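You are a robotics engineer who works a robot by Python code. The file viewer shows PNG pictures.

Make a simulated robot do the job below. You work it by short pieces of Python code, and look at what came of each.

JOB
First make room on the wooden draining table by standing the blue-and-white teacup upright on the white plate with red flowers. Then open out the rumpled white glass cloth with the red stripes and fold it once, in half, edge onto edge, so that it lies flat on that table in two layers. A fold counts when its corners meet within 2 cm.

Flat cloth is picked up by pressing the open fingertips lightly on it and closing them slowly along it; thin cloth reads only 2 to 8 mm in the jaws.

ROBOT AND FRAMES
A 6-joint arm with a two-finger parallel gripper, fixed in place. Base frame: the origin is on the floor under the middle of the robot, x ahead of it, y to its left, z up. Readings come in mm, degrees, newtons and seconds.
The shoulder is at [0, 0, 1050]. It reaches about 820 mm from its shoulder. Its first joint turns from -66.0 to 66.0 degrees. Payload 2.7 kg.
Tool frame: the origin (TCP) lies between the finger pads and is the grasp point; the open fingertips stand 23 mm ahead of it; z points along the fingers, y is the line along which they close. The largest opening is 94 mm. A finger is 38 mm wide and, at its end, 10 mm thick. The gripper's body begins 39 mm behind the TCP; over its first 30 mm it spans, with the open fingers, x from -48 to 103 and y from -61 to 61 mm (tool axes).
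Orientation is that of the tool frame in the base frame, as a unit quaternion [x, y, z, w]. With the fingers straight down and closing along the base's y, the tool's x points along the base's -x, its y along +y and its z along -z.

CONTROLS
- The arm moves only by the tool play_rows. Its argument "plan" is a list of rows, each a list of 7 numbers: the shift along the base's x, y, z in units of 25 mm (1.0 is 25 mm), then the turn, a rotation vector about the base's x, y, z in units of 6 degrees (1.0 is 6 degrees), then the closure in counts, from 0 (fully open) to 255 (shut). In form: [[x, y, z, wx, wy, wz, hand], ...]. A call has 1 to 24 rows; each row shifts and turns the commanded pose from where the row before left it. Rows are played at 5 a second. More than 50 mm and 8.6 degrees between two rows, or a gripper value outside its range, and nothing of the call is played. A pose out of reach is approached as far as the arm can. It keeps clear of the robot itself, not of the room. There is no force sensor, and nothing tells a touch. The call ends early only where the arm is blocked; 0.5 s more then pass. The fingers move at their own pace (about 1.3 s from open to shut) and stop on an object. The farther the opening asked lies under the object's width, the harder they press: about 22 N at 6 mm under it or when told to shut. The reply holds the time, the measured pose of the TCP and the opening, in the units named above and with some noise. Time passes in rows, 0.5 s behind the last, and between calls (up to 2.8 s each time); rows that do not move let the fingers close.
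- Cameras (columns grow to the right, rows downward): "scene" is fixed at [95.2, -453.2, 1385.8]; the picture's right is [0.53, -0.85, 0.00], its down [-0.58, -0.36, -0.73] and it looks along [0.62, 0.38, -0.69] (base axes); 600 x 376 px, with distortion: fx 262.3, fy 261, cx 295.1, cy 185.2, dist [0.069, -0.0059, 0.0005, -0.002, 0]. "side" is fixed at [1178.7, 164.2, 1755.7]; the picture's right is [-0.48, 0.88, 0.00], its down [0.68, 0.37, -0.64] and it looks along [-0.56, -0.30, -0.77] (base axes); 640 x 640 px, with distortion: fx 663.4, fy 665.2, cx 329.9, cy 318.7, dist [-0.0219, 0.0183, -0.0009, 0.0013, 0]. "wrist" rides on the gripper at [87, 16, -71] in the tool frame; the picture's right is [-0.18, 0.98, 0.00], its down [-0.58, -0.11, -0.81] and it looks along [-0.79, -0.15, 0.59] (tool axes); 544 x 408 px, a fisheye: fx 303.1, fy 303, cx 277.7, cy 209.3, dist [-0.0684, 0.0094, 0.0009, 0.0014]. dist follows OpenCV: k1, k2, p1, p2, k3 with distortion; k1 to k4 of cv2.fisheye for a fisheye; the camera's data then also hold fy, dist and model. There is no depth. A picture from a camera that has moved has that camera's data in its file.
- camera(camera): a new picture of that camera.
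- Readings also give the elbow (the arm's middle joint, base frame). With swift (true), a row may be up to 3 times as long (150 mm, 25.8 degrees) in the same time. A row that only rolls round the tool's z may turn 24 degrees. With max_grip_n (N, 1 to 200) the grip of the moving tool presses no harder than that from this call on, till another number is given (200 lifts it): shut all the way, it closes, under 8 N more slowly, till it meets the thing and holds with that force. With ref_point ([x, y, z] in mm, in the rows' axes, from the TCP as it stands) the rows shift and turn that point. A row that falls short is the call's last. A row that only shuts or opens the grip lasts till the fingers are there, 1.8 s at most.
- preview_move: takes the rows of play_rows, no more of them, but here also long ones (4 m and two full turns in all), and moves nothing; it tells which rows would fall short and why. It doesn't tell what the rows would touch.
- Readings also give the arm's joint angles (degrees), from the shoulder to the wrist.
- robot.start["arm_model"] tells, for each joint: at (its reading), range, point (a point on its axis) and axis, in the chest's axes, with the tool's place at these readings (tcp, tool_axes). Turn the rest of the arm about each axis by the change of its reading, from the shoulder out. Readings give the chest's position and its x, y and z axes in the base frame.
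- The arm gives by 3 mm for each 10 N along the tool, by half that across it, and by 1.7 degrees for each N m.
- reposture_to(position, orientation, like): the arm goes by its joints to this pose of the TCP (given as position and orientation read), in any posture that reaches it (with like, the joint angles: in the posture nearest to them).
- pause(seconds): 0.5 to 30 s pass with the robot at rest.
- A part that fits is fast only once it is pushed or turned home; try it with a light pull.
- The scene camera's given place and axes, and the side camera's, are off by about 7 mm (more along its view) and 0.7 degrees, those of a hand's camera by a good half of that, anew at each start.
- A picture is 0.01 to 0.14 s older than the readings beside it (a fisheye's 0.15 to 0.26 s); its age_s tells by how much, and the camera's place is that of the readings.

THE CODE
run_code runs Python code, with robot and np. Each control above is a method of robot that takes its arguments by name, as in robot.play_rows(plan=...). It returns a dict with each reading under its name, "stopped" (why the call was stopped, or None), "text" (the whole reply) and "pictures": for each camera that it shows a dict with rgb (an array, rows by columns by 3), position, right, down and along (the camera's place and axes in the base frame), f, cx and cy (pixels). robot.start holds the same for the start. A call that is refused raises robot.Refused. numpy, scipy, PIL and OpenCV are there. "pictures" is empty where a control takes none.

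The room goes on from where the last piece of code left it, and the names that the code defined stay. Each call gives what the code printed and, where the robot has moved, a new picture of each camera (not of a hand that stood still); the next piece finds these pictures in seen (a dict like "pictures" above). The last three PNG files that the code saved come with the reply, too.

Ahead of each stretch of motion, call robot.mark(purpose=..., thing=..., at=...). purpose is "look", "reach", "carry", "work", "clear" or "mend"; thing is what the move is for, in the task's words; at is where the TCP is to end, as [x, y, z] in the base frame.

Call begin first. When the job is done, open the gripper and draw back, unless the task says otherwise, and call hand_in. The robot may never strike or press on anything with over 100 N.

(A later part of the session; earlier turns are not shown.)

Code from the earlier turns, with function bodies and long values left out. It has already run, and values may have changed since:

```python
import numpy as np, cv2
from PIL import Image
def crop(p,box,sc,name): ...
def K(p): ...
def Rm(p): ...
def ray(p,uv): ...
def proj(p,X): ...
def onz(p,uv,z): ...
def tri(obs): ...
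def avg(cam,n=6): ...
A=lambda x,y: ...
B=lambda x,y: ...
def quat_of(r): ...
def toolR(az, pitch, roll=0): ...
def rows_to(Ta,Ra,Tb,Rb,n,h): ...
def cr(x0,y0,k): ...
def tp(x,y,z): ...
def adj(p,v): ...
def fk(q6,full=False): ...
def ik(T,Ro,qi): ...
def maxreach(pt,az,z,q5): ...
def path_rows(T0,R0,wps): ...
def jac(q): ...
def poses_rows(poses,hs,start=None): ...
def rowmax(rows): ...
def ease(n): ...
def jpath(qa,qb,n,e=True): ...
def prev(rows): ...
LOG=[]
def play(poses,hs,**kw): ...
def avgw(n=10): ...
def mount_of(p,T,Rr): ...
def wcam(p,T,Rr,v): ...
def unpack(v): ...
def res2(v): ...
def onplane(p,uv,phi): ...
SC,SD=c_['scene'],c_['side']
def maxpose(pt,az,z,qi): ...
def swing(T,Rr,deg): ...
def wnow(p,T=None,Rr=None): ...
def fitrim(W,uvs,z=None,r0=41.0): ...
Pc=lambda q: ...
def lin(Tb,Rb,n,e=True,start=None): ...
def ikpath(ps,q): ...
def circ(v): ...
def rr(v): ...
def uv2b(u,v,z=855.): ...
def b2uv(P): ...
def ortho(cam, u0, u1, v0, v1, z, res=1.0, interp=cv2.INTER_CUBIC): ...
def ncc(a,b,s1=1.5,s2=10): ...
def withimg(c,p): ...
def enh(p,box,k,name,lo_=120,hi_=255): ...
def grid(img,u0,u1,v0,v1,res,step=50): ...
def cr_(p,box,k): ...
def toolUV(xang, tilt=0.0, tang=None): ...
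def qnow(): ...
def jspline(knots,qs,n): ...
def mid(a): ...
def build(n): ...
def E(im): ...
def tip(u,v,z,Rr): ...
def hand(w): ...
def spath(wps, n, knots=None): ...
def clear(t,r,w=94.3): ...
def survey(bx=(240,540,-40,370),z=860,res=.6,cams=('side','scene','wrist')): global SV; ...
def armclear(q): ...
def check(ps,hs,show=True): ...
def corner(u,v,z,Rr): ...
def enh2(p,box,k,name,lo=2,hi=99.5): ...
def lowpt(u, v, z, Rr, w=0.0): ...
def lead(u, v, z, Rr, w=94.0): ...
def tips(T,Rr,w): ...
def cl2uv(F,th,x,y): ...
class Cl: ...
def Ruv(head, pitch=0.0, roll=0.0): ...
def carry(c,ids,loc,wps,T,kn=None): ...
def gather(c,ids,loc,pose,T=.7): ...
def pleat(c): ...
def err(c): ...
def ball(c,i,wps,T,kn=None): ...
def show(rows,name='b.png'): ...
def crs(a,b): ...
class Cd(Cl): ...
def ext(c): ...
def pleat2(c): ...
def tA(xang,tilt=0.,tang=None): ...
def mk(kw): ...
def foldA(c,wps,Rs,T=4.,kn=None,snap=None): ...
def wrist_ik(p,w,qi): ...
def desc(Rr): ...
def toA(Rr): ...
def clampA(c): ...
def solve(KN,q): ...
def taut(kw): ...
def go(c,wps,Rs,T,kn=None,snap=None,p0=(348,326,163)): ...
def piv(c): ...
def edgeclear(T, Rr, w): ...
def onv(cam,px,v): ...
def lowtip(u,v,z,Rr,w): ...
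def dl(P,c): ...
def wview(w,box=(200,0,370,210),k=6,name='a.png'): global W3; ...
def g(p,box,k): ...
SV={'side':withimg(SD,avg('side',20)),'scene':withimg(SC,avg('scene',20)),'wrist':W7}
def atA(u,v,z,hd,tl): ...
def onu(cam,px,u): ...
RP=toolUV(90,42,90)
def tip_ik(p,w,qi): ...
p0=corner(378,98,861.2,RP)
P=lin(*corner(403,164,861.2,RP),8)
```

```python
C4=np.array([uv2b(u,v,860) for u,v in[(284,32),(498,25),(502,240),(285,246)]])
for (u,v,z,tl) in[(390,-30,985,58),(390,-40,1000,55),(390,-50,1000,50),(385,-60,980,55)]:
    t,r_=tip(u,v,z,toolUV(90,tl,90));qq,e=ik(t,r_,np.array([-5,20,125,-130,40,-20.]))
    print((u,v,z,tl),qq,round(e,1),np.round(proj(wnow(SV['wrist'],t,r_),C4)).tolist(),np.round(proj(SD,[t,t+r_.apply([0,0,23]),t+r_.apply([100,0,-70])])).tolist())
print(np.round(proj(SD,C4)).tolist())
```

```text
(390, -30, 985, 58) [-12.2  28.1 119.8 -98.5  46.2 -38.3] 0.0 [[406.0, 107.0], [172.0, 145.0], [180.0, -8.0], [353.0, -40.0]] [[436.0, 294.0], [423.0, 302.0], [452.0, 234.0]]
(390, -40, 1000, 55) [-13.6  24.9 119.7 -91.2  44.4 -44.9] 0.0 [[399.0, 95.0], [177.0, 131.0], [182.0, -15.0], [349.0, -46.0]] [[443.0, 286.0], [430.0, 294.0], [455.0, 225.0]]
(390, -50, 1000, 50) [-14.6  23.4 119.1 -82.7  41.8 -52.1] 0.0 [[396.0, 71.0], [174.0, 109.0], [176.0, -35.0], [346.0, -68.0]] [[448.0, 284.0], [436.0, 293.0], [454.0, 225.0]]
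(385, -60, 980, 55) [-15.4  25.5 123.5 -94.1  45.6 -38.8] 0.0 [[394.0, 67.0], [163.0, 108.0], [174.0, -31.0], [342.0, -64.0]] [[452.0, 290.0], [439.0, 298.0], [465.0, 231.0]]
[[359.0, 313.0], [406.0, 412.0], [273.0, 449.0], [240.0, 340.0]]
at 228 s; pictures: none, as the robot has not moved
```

```python
RF=toolUV(90,55,90)
P=spath([corner(403,163,880,RP),corner(400,120,935,toolUV(90,46,90)),tip(385,-55,1000,RF)],14,[0,.2,.5,1])
print(check(P,0))
robot.mark(purpose='clear',thing="draw back from the folded glass cloth",at=np.round(P[-1][0],0).tolist())
r=play(P,[0]*len(P))
survey(bx=(230,540,-20,280),z=860,res=.58)
enh(SV['side'],(220,290,430,470),6,'c.png',120)
enh(SV['wrist'],(140,0,430,150),6,'b.png',100)
```

```text
[403.  178.  879.1] [  4.5  61.5  69.1 -61.7  29.6 -89.3] 0.0 2.63 (9.4, 41.3, 139, 167, 57)
[403.  177.6 886.1] [  4.4  60.7  69.3 -60.7  30.  -90.4] 0.0 2.67 (16.4, 48.3, 139, 168, 64)
[403.  176.8 894.6] [  4.3  59.7  69.5 -59.7  30.4 -91.5] 0.0 2.72 (24.9, 56.7, 141, 170, 73)
[402.7 171.6 906.8] [  4.   57.5  71.7 -60.8  30.6 -90.3] 0.0 2.79 (36.9, 68.2, 142, 174, 84)
[402.  161.3 921.7] [  3.4  54.2  75.9 -64.   30.6 -86.7] 0.0 2.89 (51.7, 81.7, 142, 181, 98)
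[401.  147.8 936.7] [  2.7  50.6  80.7 -68.2  30.8 -82. ] 0.0 2.98 (66.3, 94.8, 143, 190, 111)
[400.  133.2 948.7] [  1.9  47.4  85.3 -72.4  31.1 -77.2] 0.0 3.07 (78.0, 105.1, 146, 200, 122)
[398.8 116.6 958.1] [  0.9  44.2  90.  -76.6  31.7 -72.2] 0.0 3.14 (87.2, 112.9, 151, 210, 130)
[397.2  96.2 967.2] [ -0.4  40.8  95.1 -80.7  32.6 -66.9] 0.0 3.22 (96.0, 120.3, 158, 222, 137)
[395.3  72.2 975.6] [ -2.1  37.2 100.6 -84.5  34.1 -61.6] 0.0 3.28 (104.2, 126.9, 169, 238, 144)
[393.1  44.8 983.3] [ -4.3  33.6 106.2 -87.7  36.1 -56.5] 0.0 3.32 (111.6, 132.8, 183, 256, 150)
[390.6  14.3 990.1] [ -7.1  29.9 111.8 -89.9  38.6 -51.8] 0.0 3.33 (118.1, 137.5, 202, 277, 154)
[387.9 -19.  995.7] [-10.7  26.5 117.2 -91.1  41.7 -47.4] 0.0 3.31 (123.4, 141.1, 224, 301, 158)
[ 385.  -55. 1000.] [-15.1  23.3 122.4 -91.   45.3 -43.5] 0.0 3.25 (127.4, 143.3, 250, 328, 160)
[36.6  1.5] every row is in reach min clear (tips, body, cup, arm-cup, arm-table) [  9.4  41.3 139.  167.   57. ]
True
t 231.7 pos [479.6, 5.0, 1012.5] err [-2.3  0.7 -0.7] [-0.2 -0.2  0.1] w 94.1 q [-15.2, 23.2, 0.0, 122.8, -91.4, 45.5, -43.0] stopped None
at 232 s; pictures: scene, wrist, side, a.png, c.png, b.png
```

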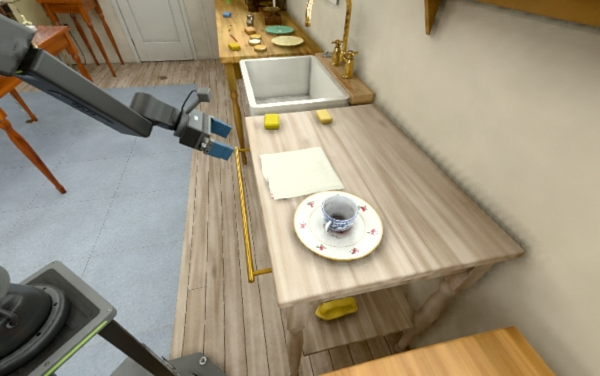

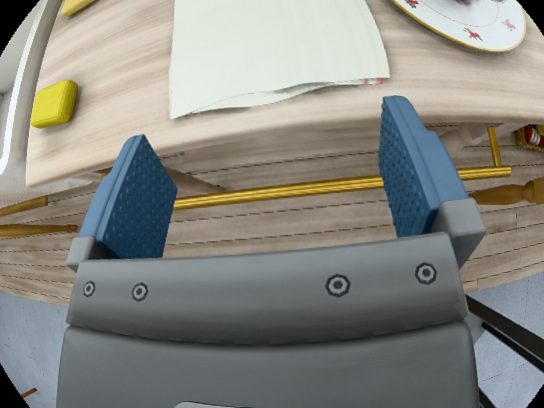

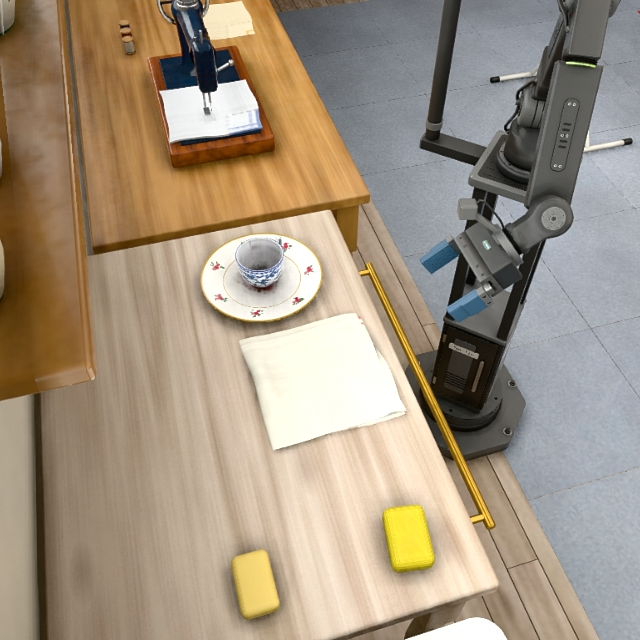

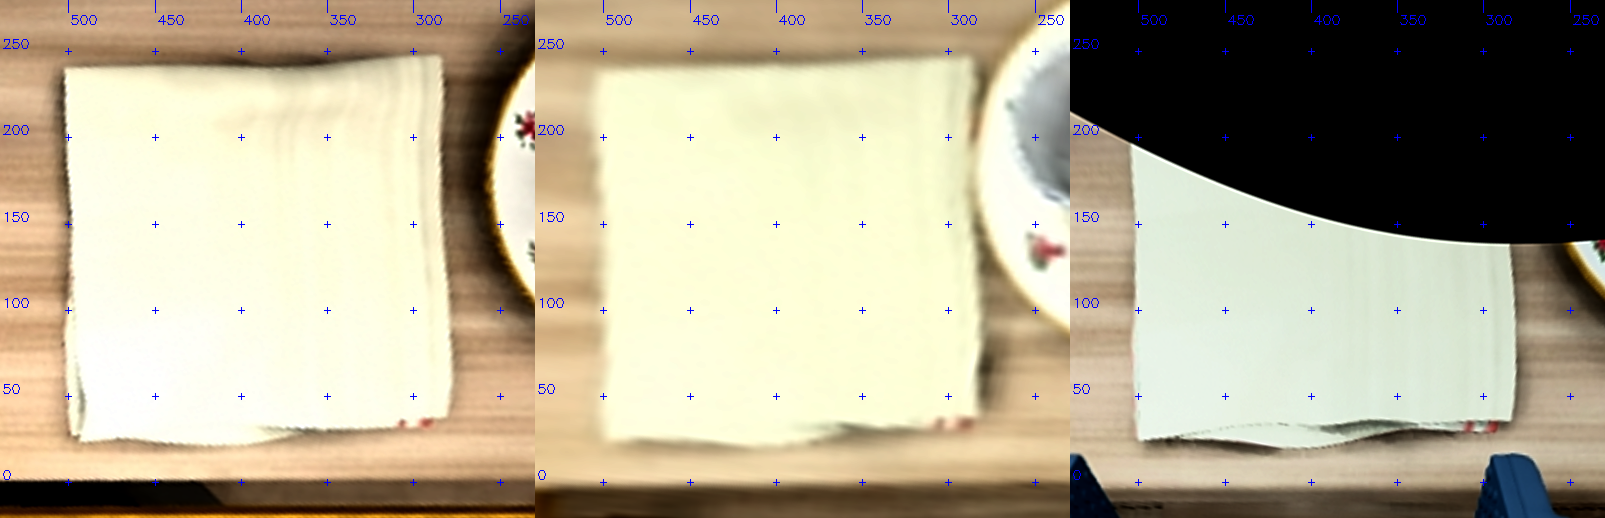

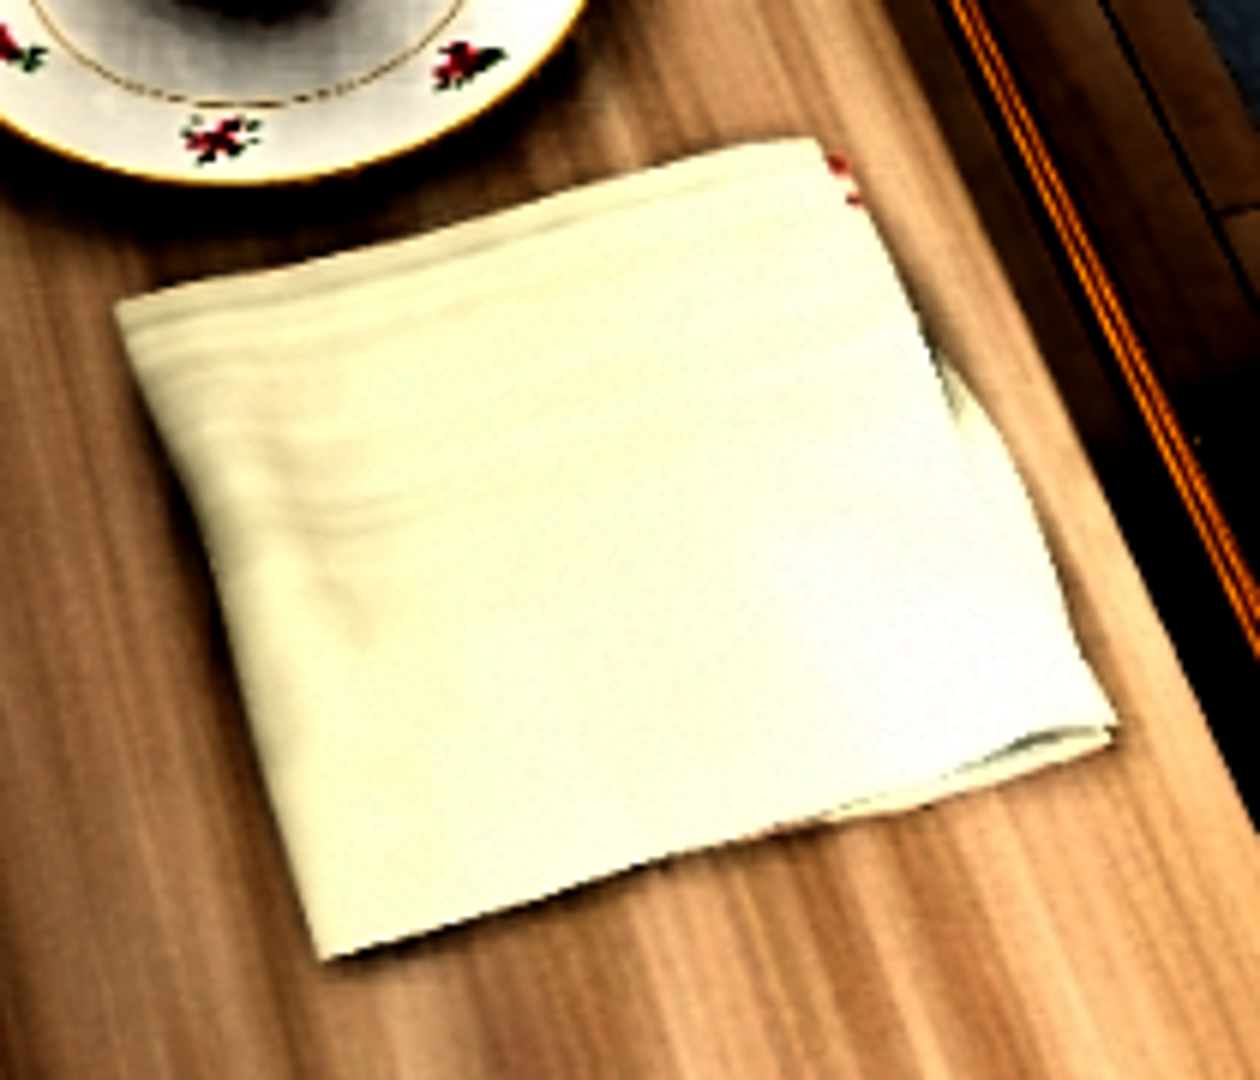

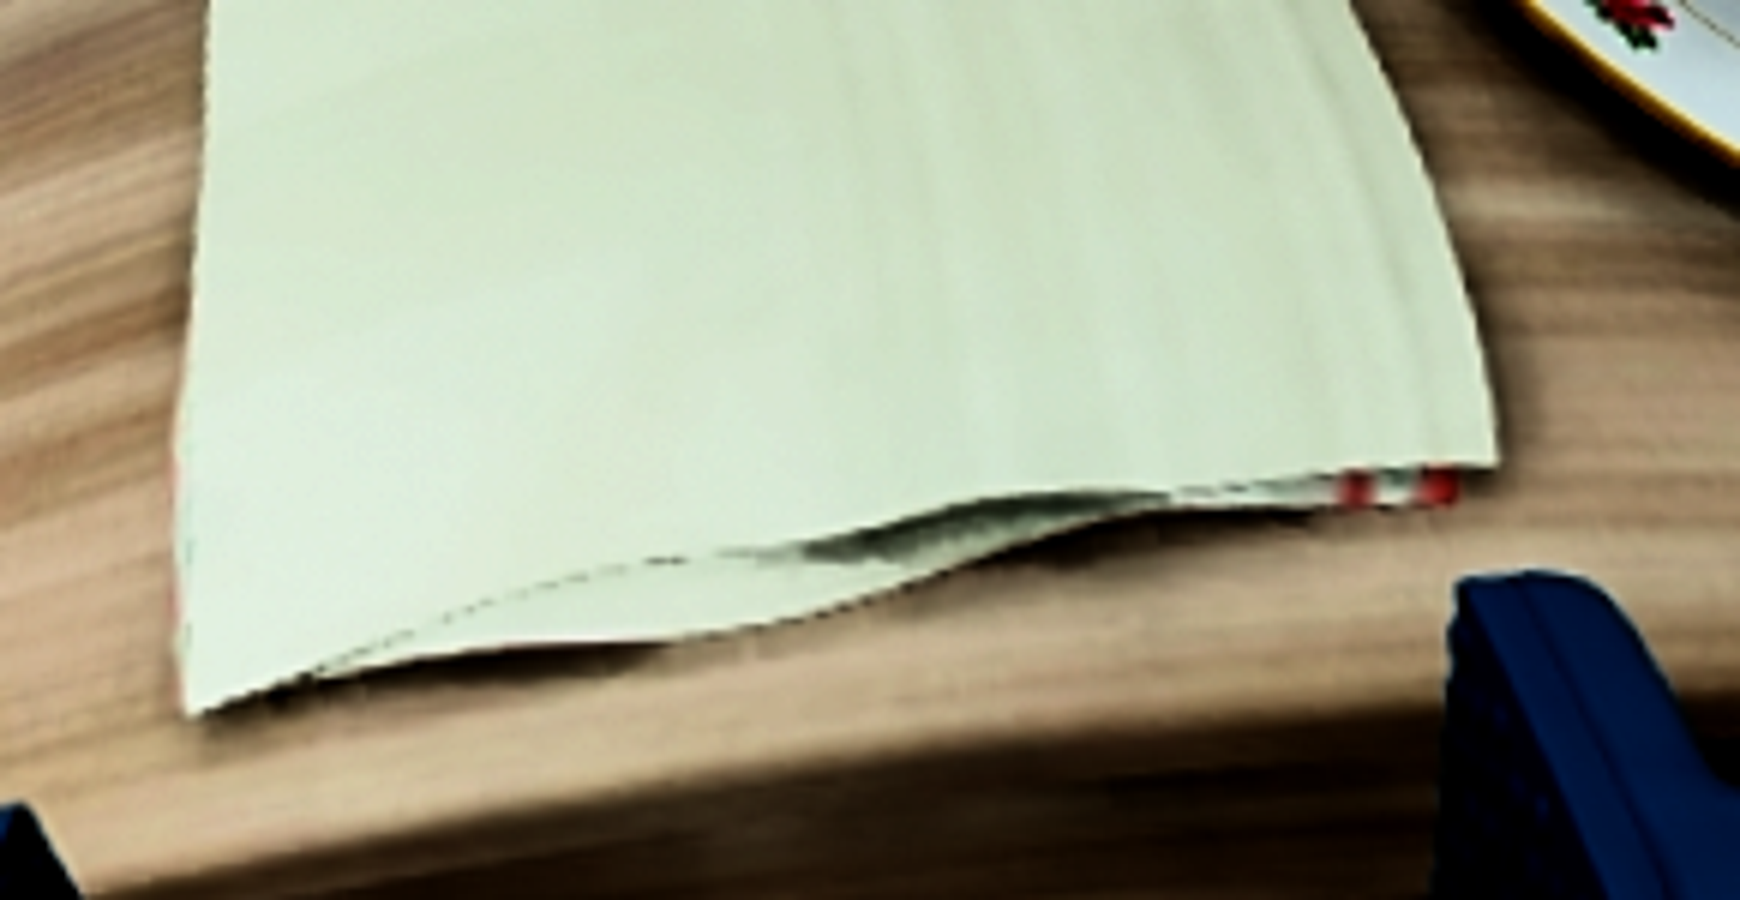

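```python
Wf=wnow(avgw(20)[0],np.array(LOG[-1]['position']));sd=withimg(SD,avg('side',20));sc=withimg(SC,avg('scene',20))
S=lambda x,y:np.array([220+x/6-.5,290+y/6-.5]);Wp=lambda x,y:np.array([140+x/6-.5,y/6-.5])
pts={}
for nm,s_,w_ in[('A top',(815,138),(1498,465)),('A lower',(843,155),(1459,503)),('B top',(1117,722),(192,716)),('B lower',(1112,741),(182,706))]:
    X,res=tri([(sd,S(*s_)),(Wf,Wp(*w_))]);pts[nm]=X;print(nm,b2uv(X),res,'| side on z=860',b2uv(onz(sd,S(*s_),860)),'wrist',b2uv(onz(Wf,Wp(*w_),860)))
print('gaps',np.linalg.norm(pts['A top']-pts['A lower']),np.linalg.norm(pts['B top']-pts['B lower']))
# outline of the cloth from the two fixed cameras: their difference gives the height of the edges
def outline(cam,z=860):
    bx=(250,540,0,280);o=ortho(cam,*bx,z,.5).astype(float);m=(o[...,2]>0.78*o[...,0])&(o.mean(2)>165)
    return m,bx
res_={}
for nm,c in(('side',sd),('scene',sc),('wrist',Wf)):
    prof=[]
    for u in(300,330,360,390,420,450,480):
        vs=np.arange(225,270,.25);p=proj(c,np.array([uv2b(u,v,860) for v in vs]))
        if p[:,1].min()<0: prof.append(None);continue
        b=cv2.remap(c['rgb'][...,1].astype(np.float32),p[:,0].astype(np.float32)[None],p[:,1].astype(np.float32)[None],cv2.INTER_CUBIC)[0]
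        prof.append(float(vs[np.argmin(np.gradient(b))]))
    print(nm,'fold line v',prof)
im=np.hstack([np.array(Image.fromarray(sd['rgb']).crop((180,215,450,470)).resize((810,765),Image.LANCZOS)),np.array(Image.fromarray(sc['rgb']).crop((230,100,400,270)).resize((765,765),Image.LANCZOS))])
Image.fromarray(im).save('a.png')
s0=robot.start['pictures']['side']['rgb']
Image.fromarray(np.hstack([s0,sd['rgb']])).save('b.png')
```

```text
A top [281.   36.6 856.9] [array([0.7, 0.8]), array([ 1.3, -1.2])] | side on z=860 [[281.4  38.1 860. ]] wrist [[283.6  33.8 860. ]]
A lower [288.9  30.4 856.1] [array([0.8, 0.8]), array([ 1.4, -1.3])] | side on z=860 [[289.9  32.3 860. ]] wrist [[291.7  27.3 860. ]]
B top [495.8  23.3 861.9] [array([1.3, 0.4]), array([ 1. , -1.9])] | side on z=860 [[493.4  24.4 860. ]] wrist [[497.9  22.3 860. ]]
B lower [499.2  26.2 859.5] [array([1. , 0.3]), array([ 0.8, -1.5])] | side on z=860 [[498.5  27.7 860. ]] wrist [[499.9  24.6 860. ]]
gaps 10.092335968688559 5.117906591624114
side fold line v [248.0, 245.0, 241.5, 241.5, 241.75, 242.0, 241.5]
scene fold line v [246.25, 244.25, 244.75, 241.75, 241.25, 240.75, 242.5]
wrist fold line v [None, None, None, None, None, None, None]
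at 232 s; pictures: a.png, b.png
```

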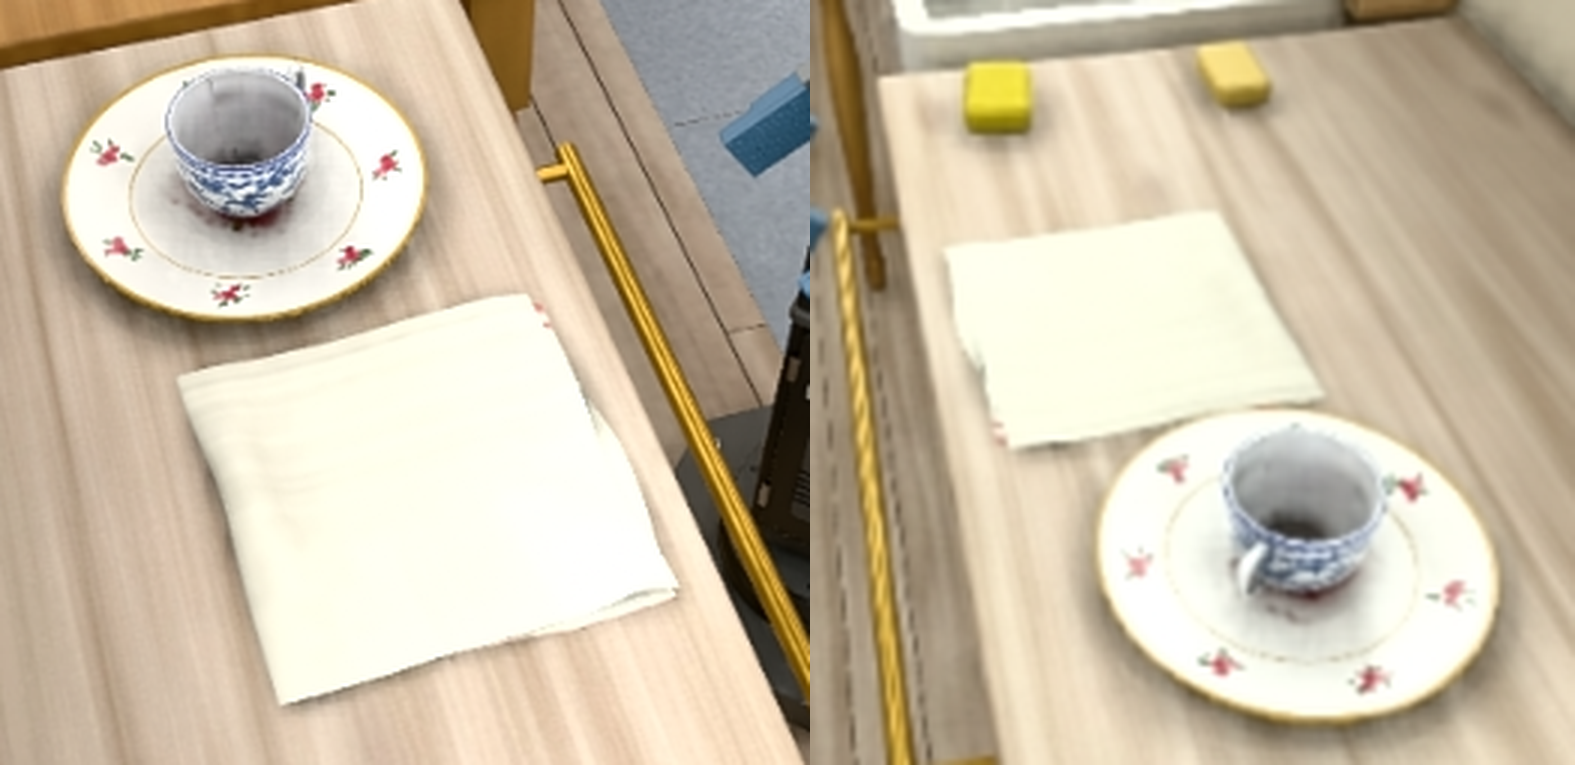

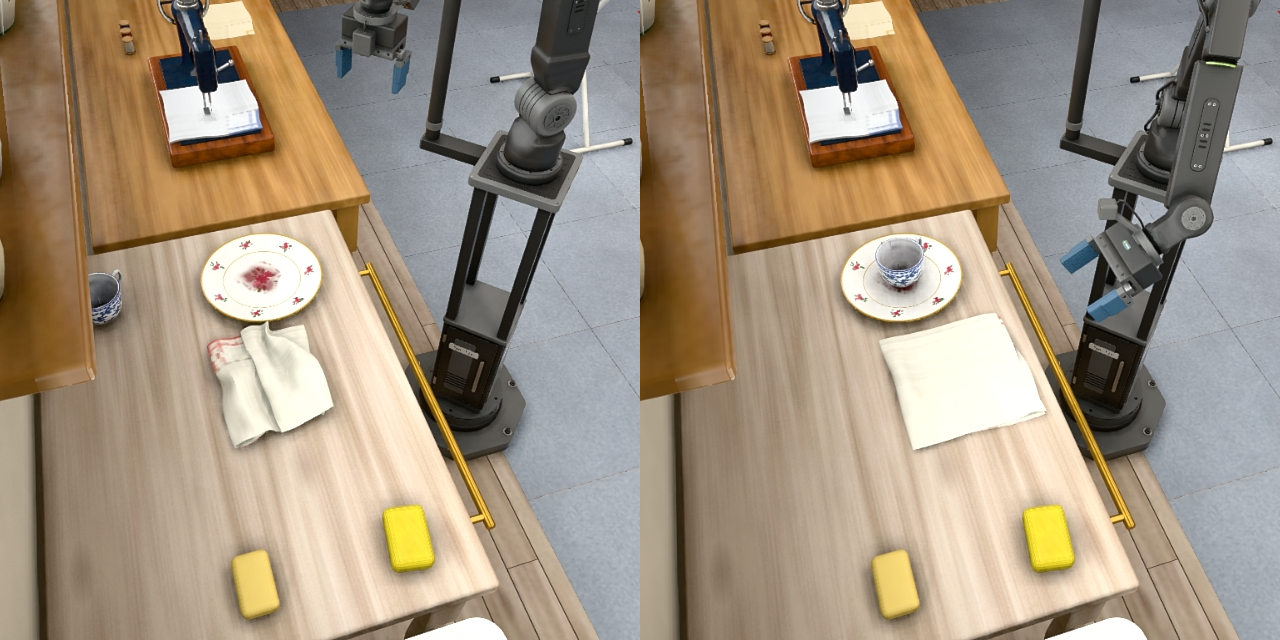

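Request:
hand_in()

```text
Handed in.
```

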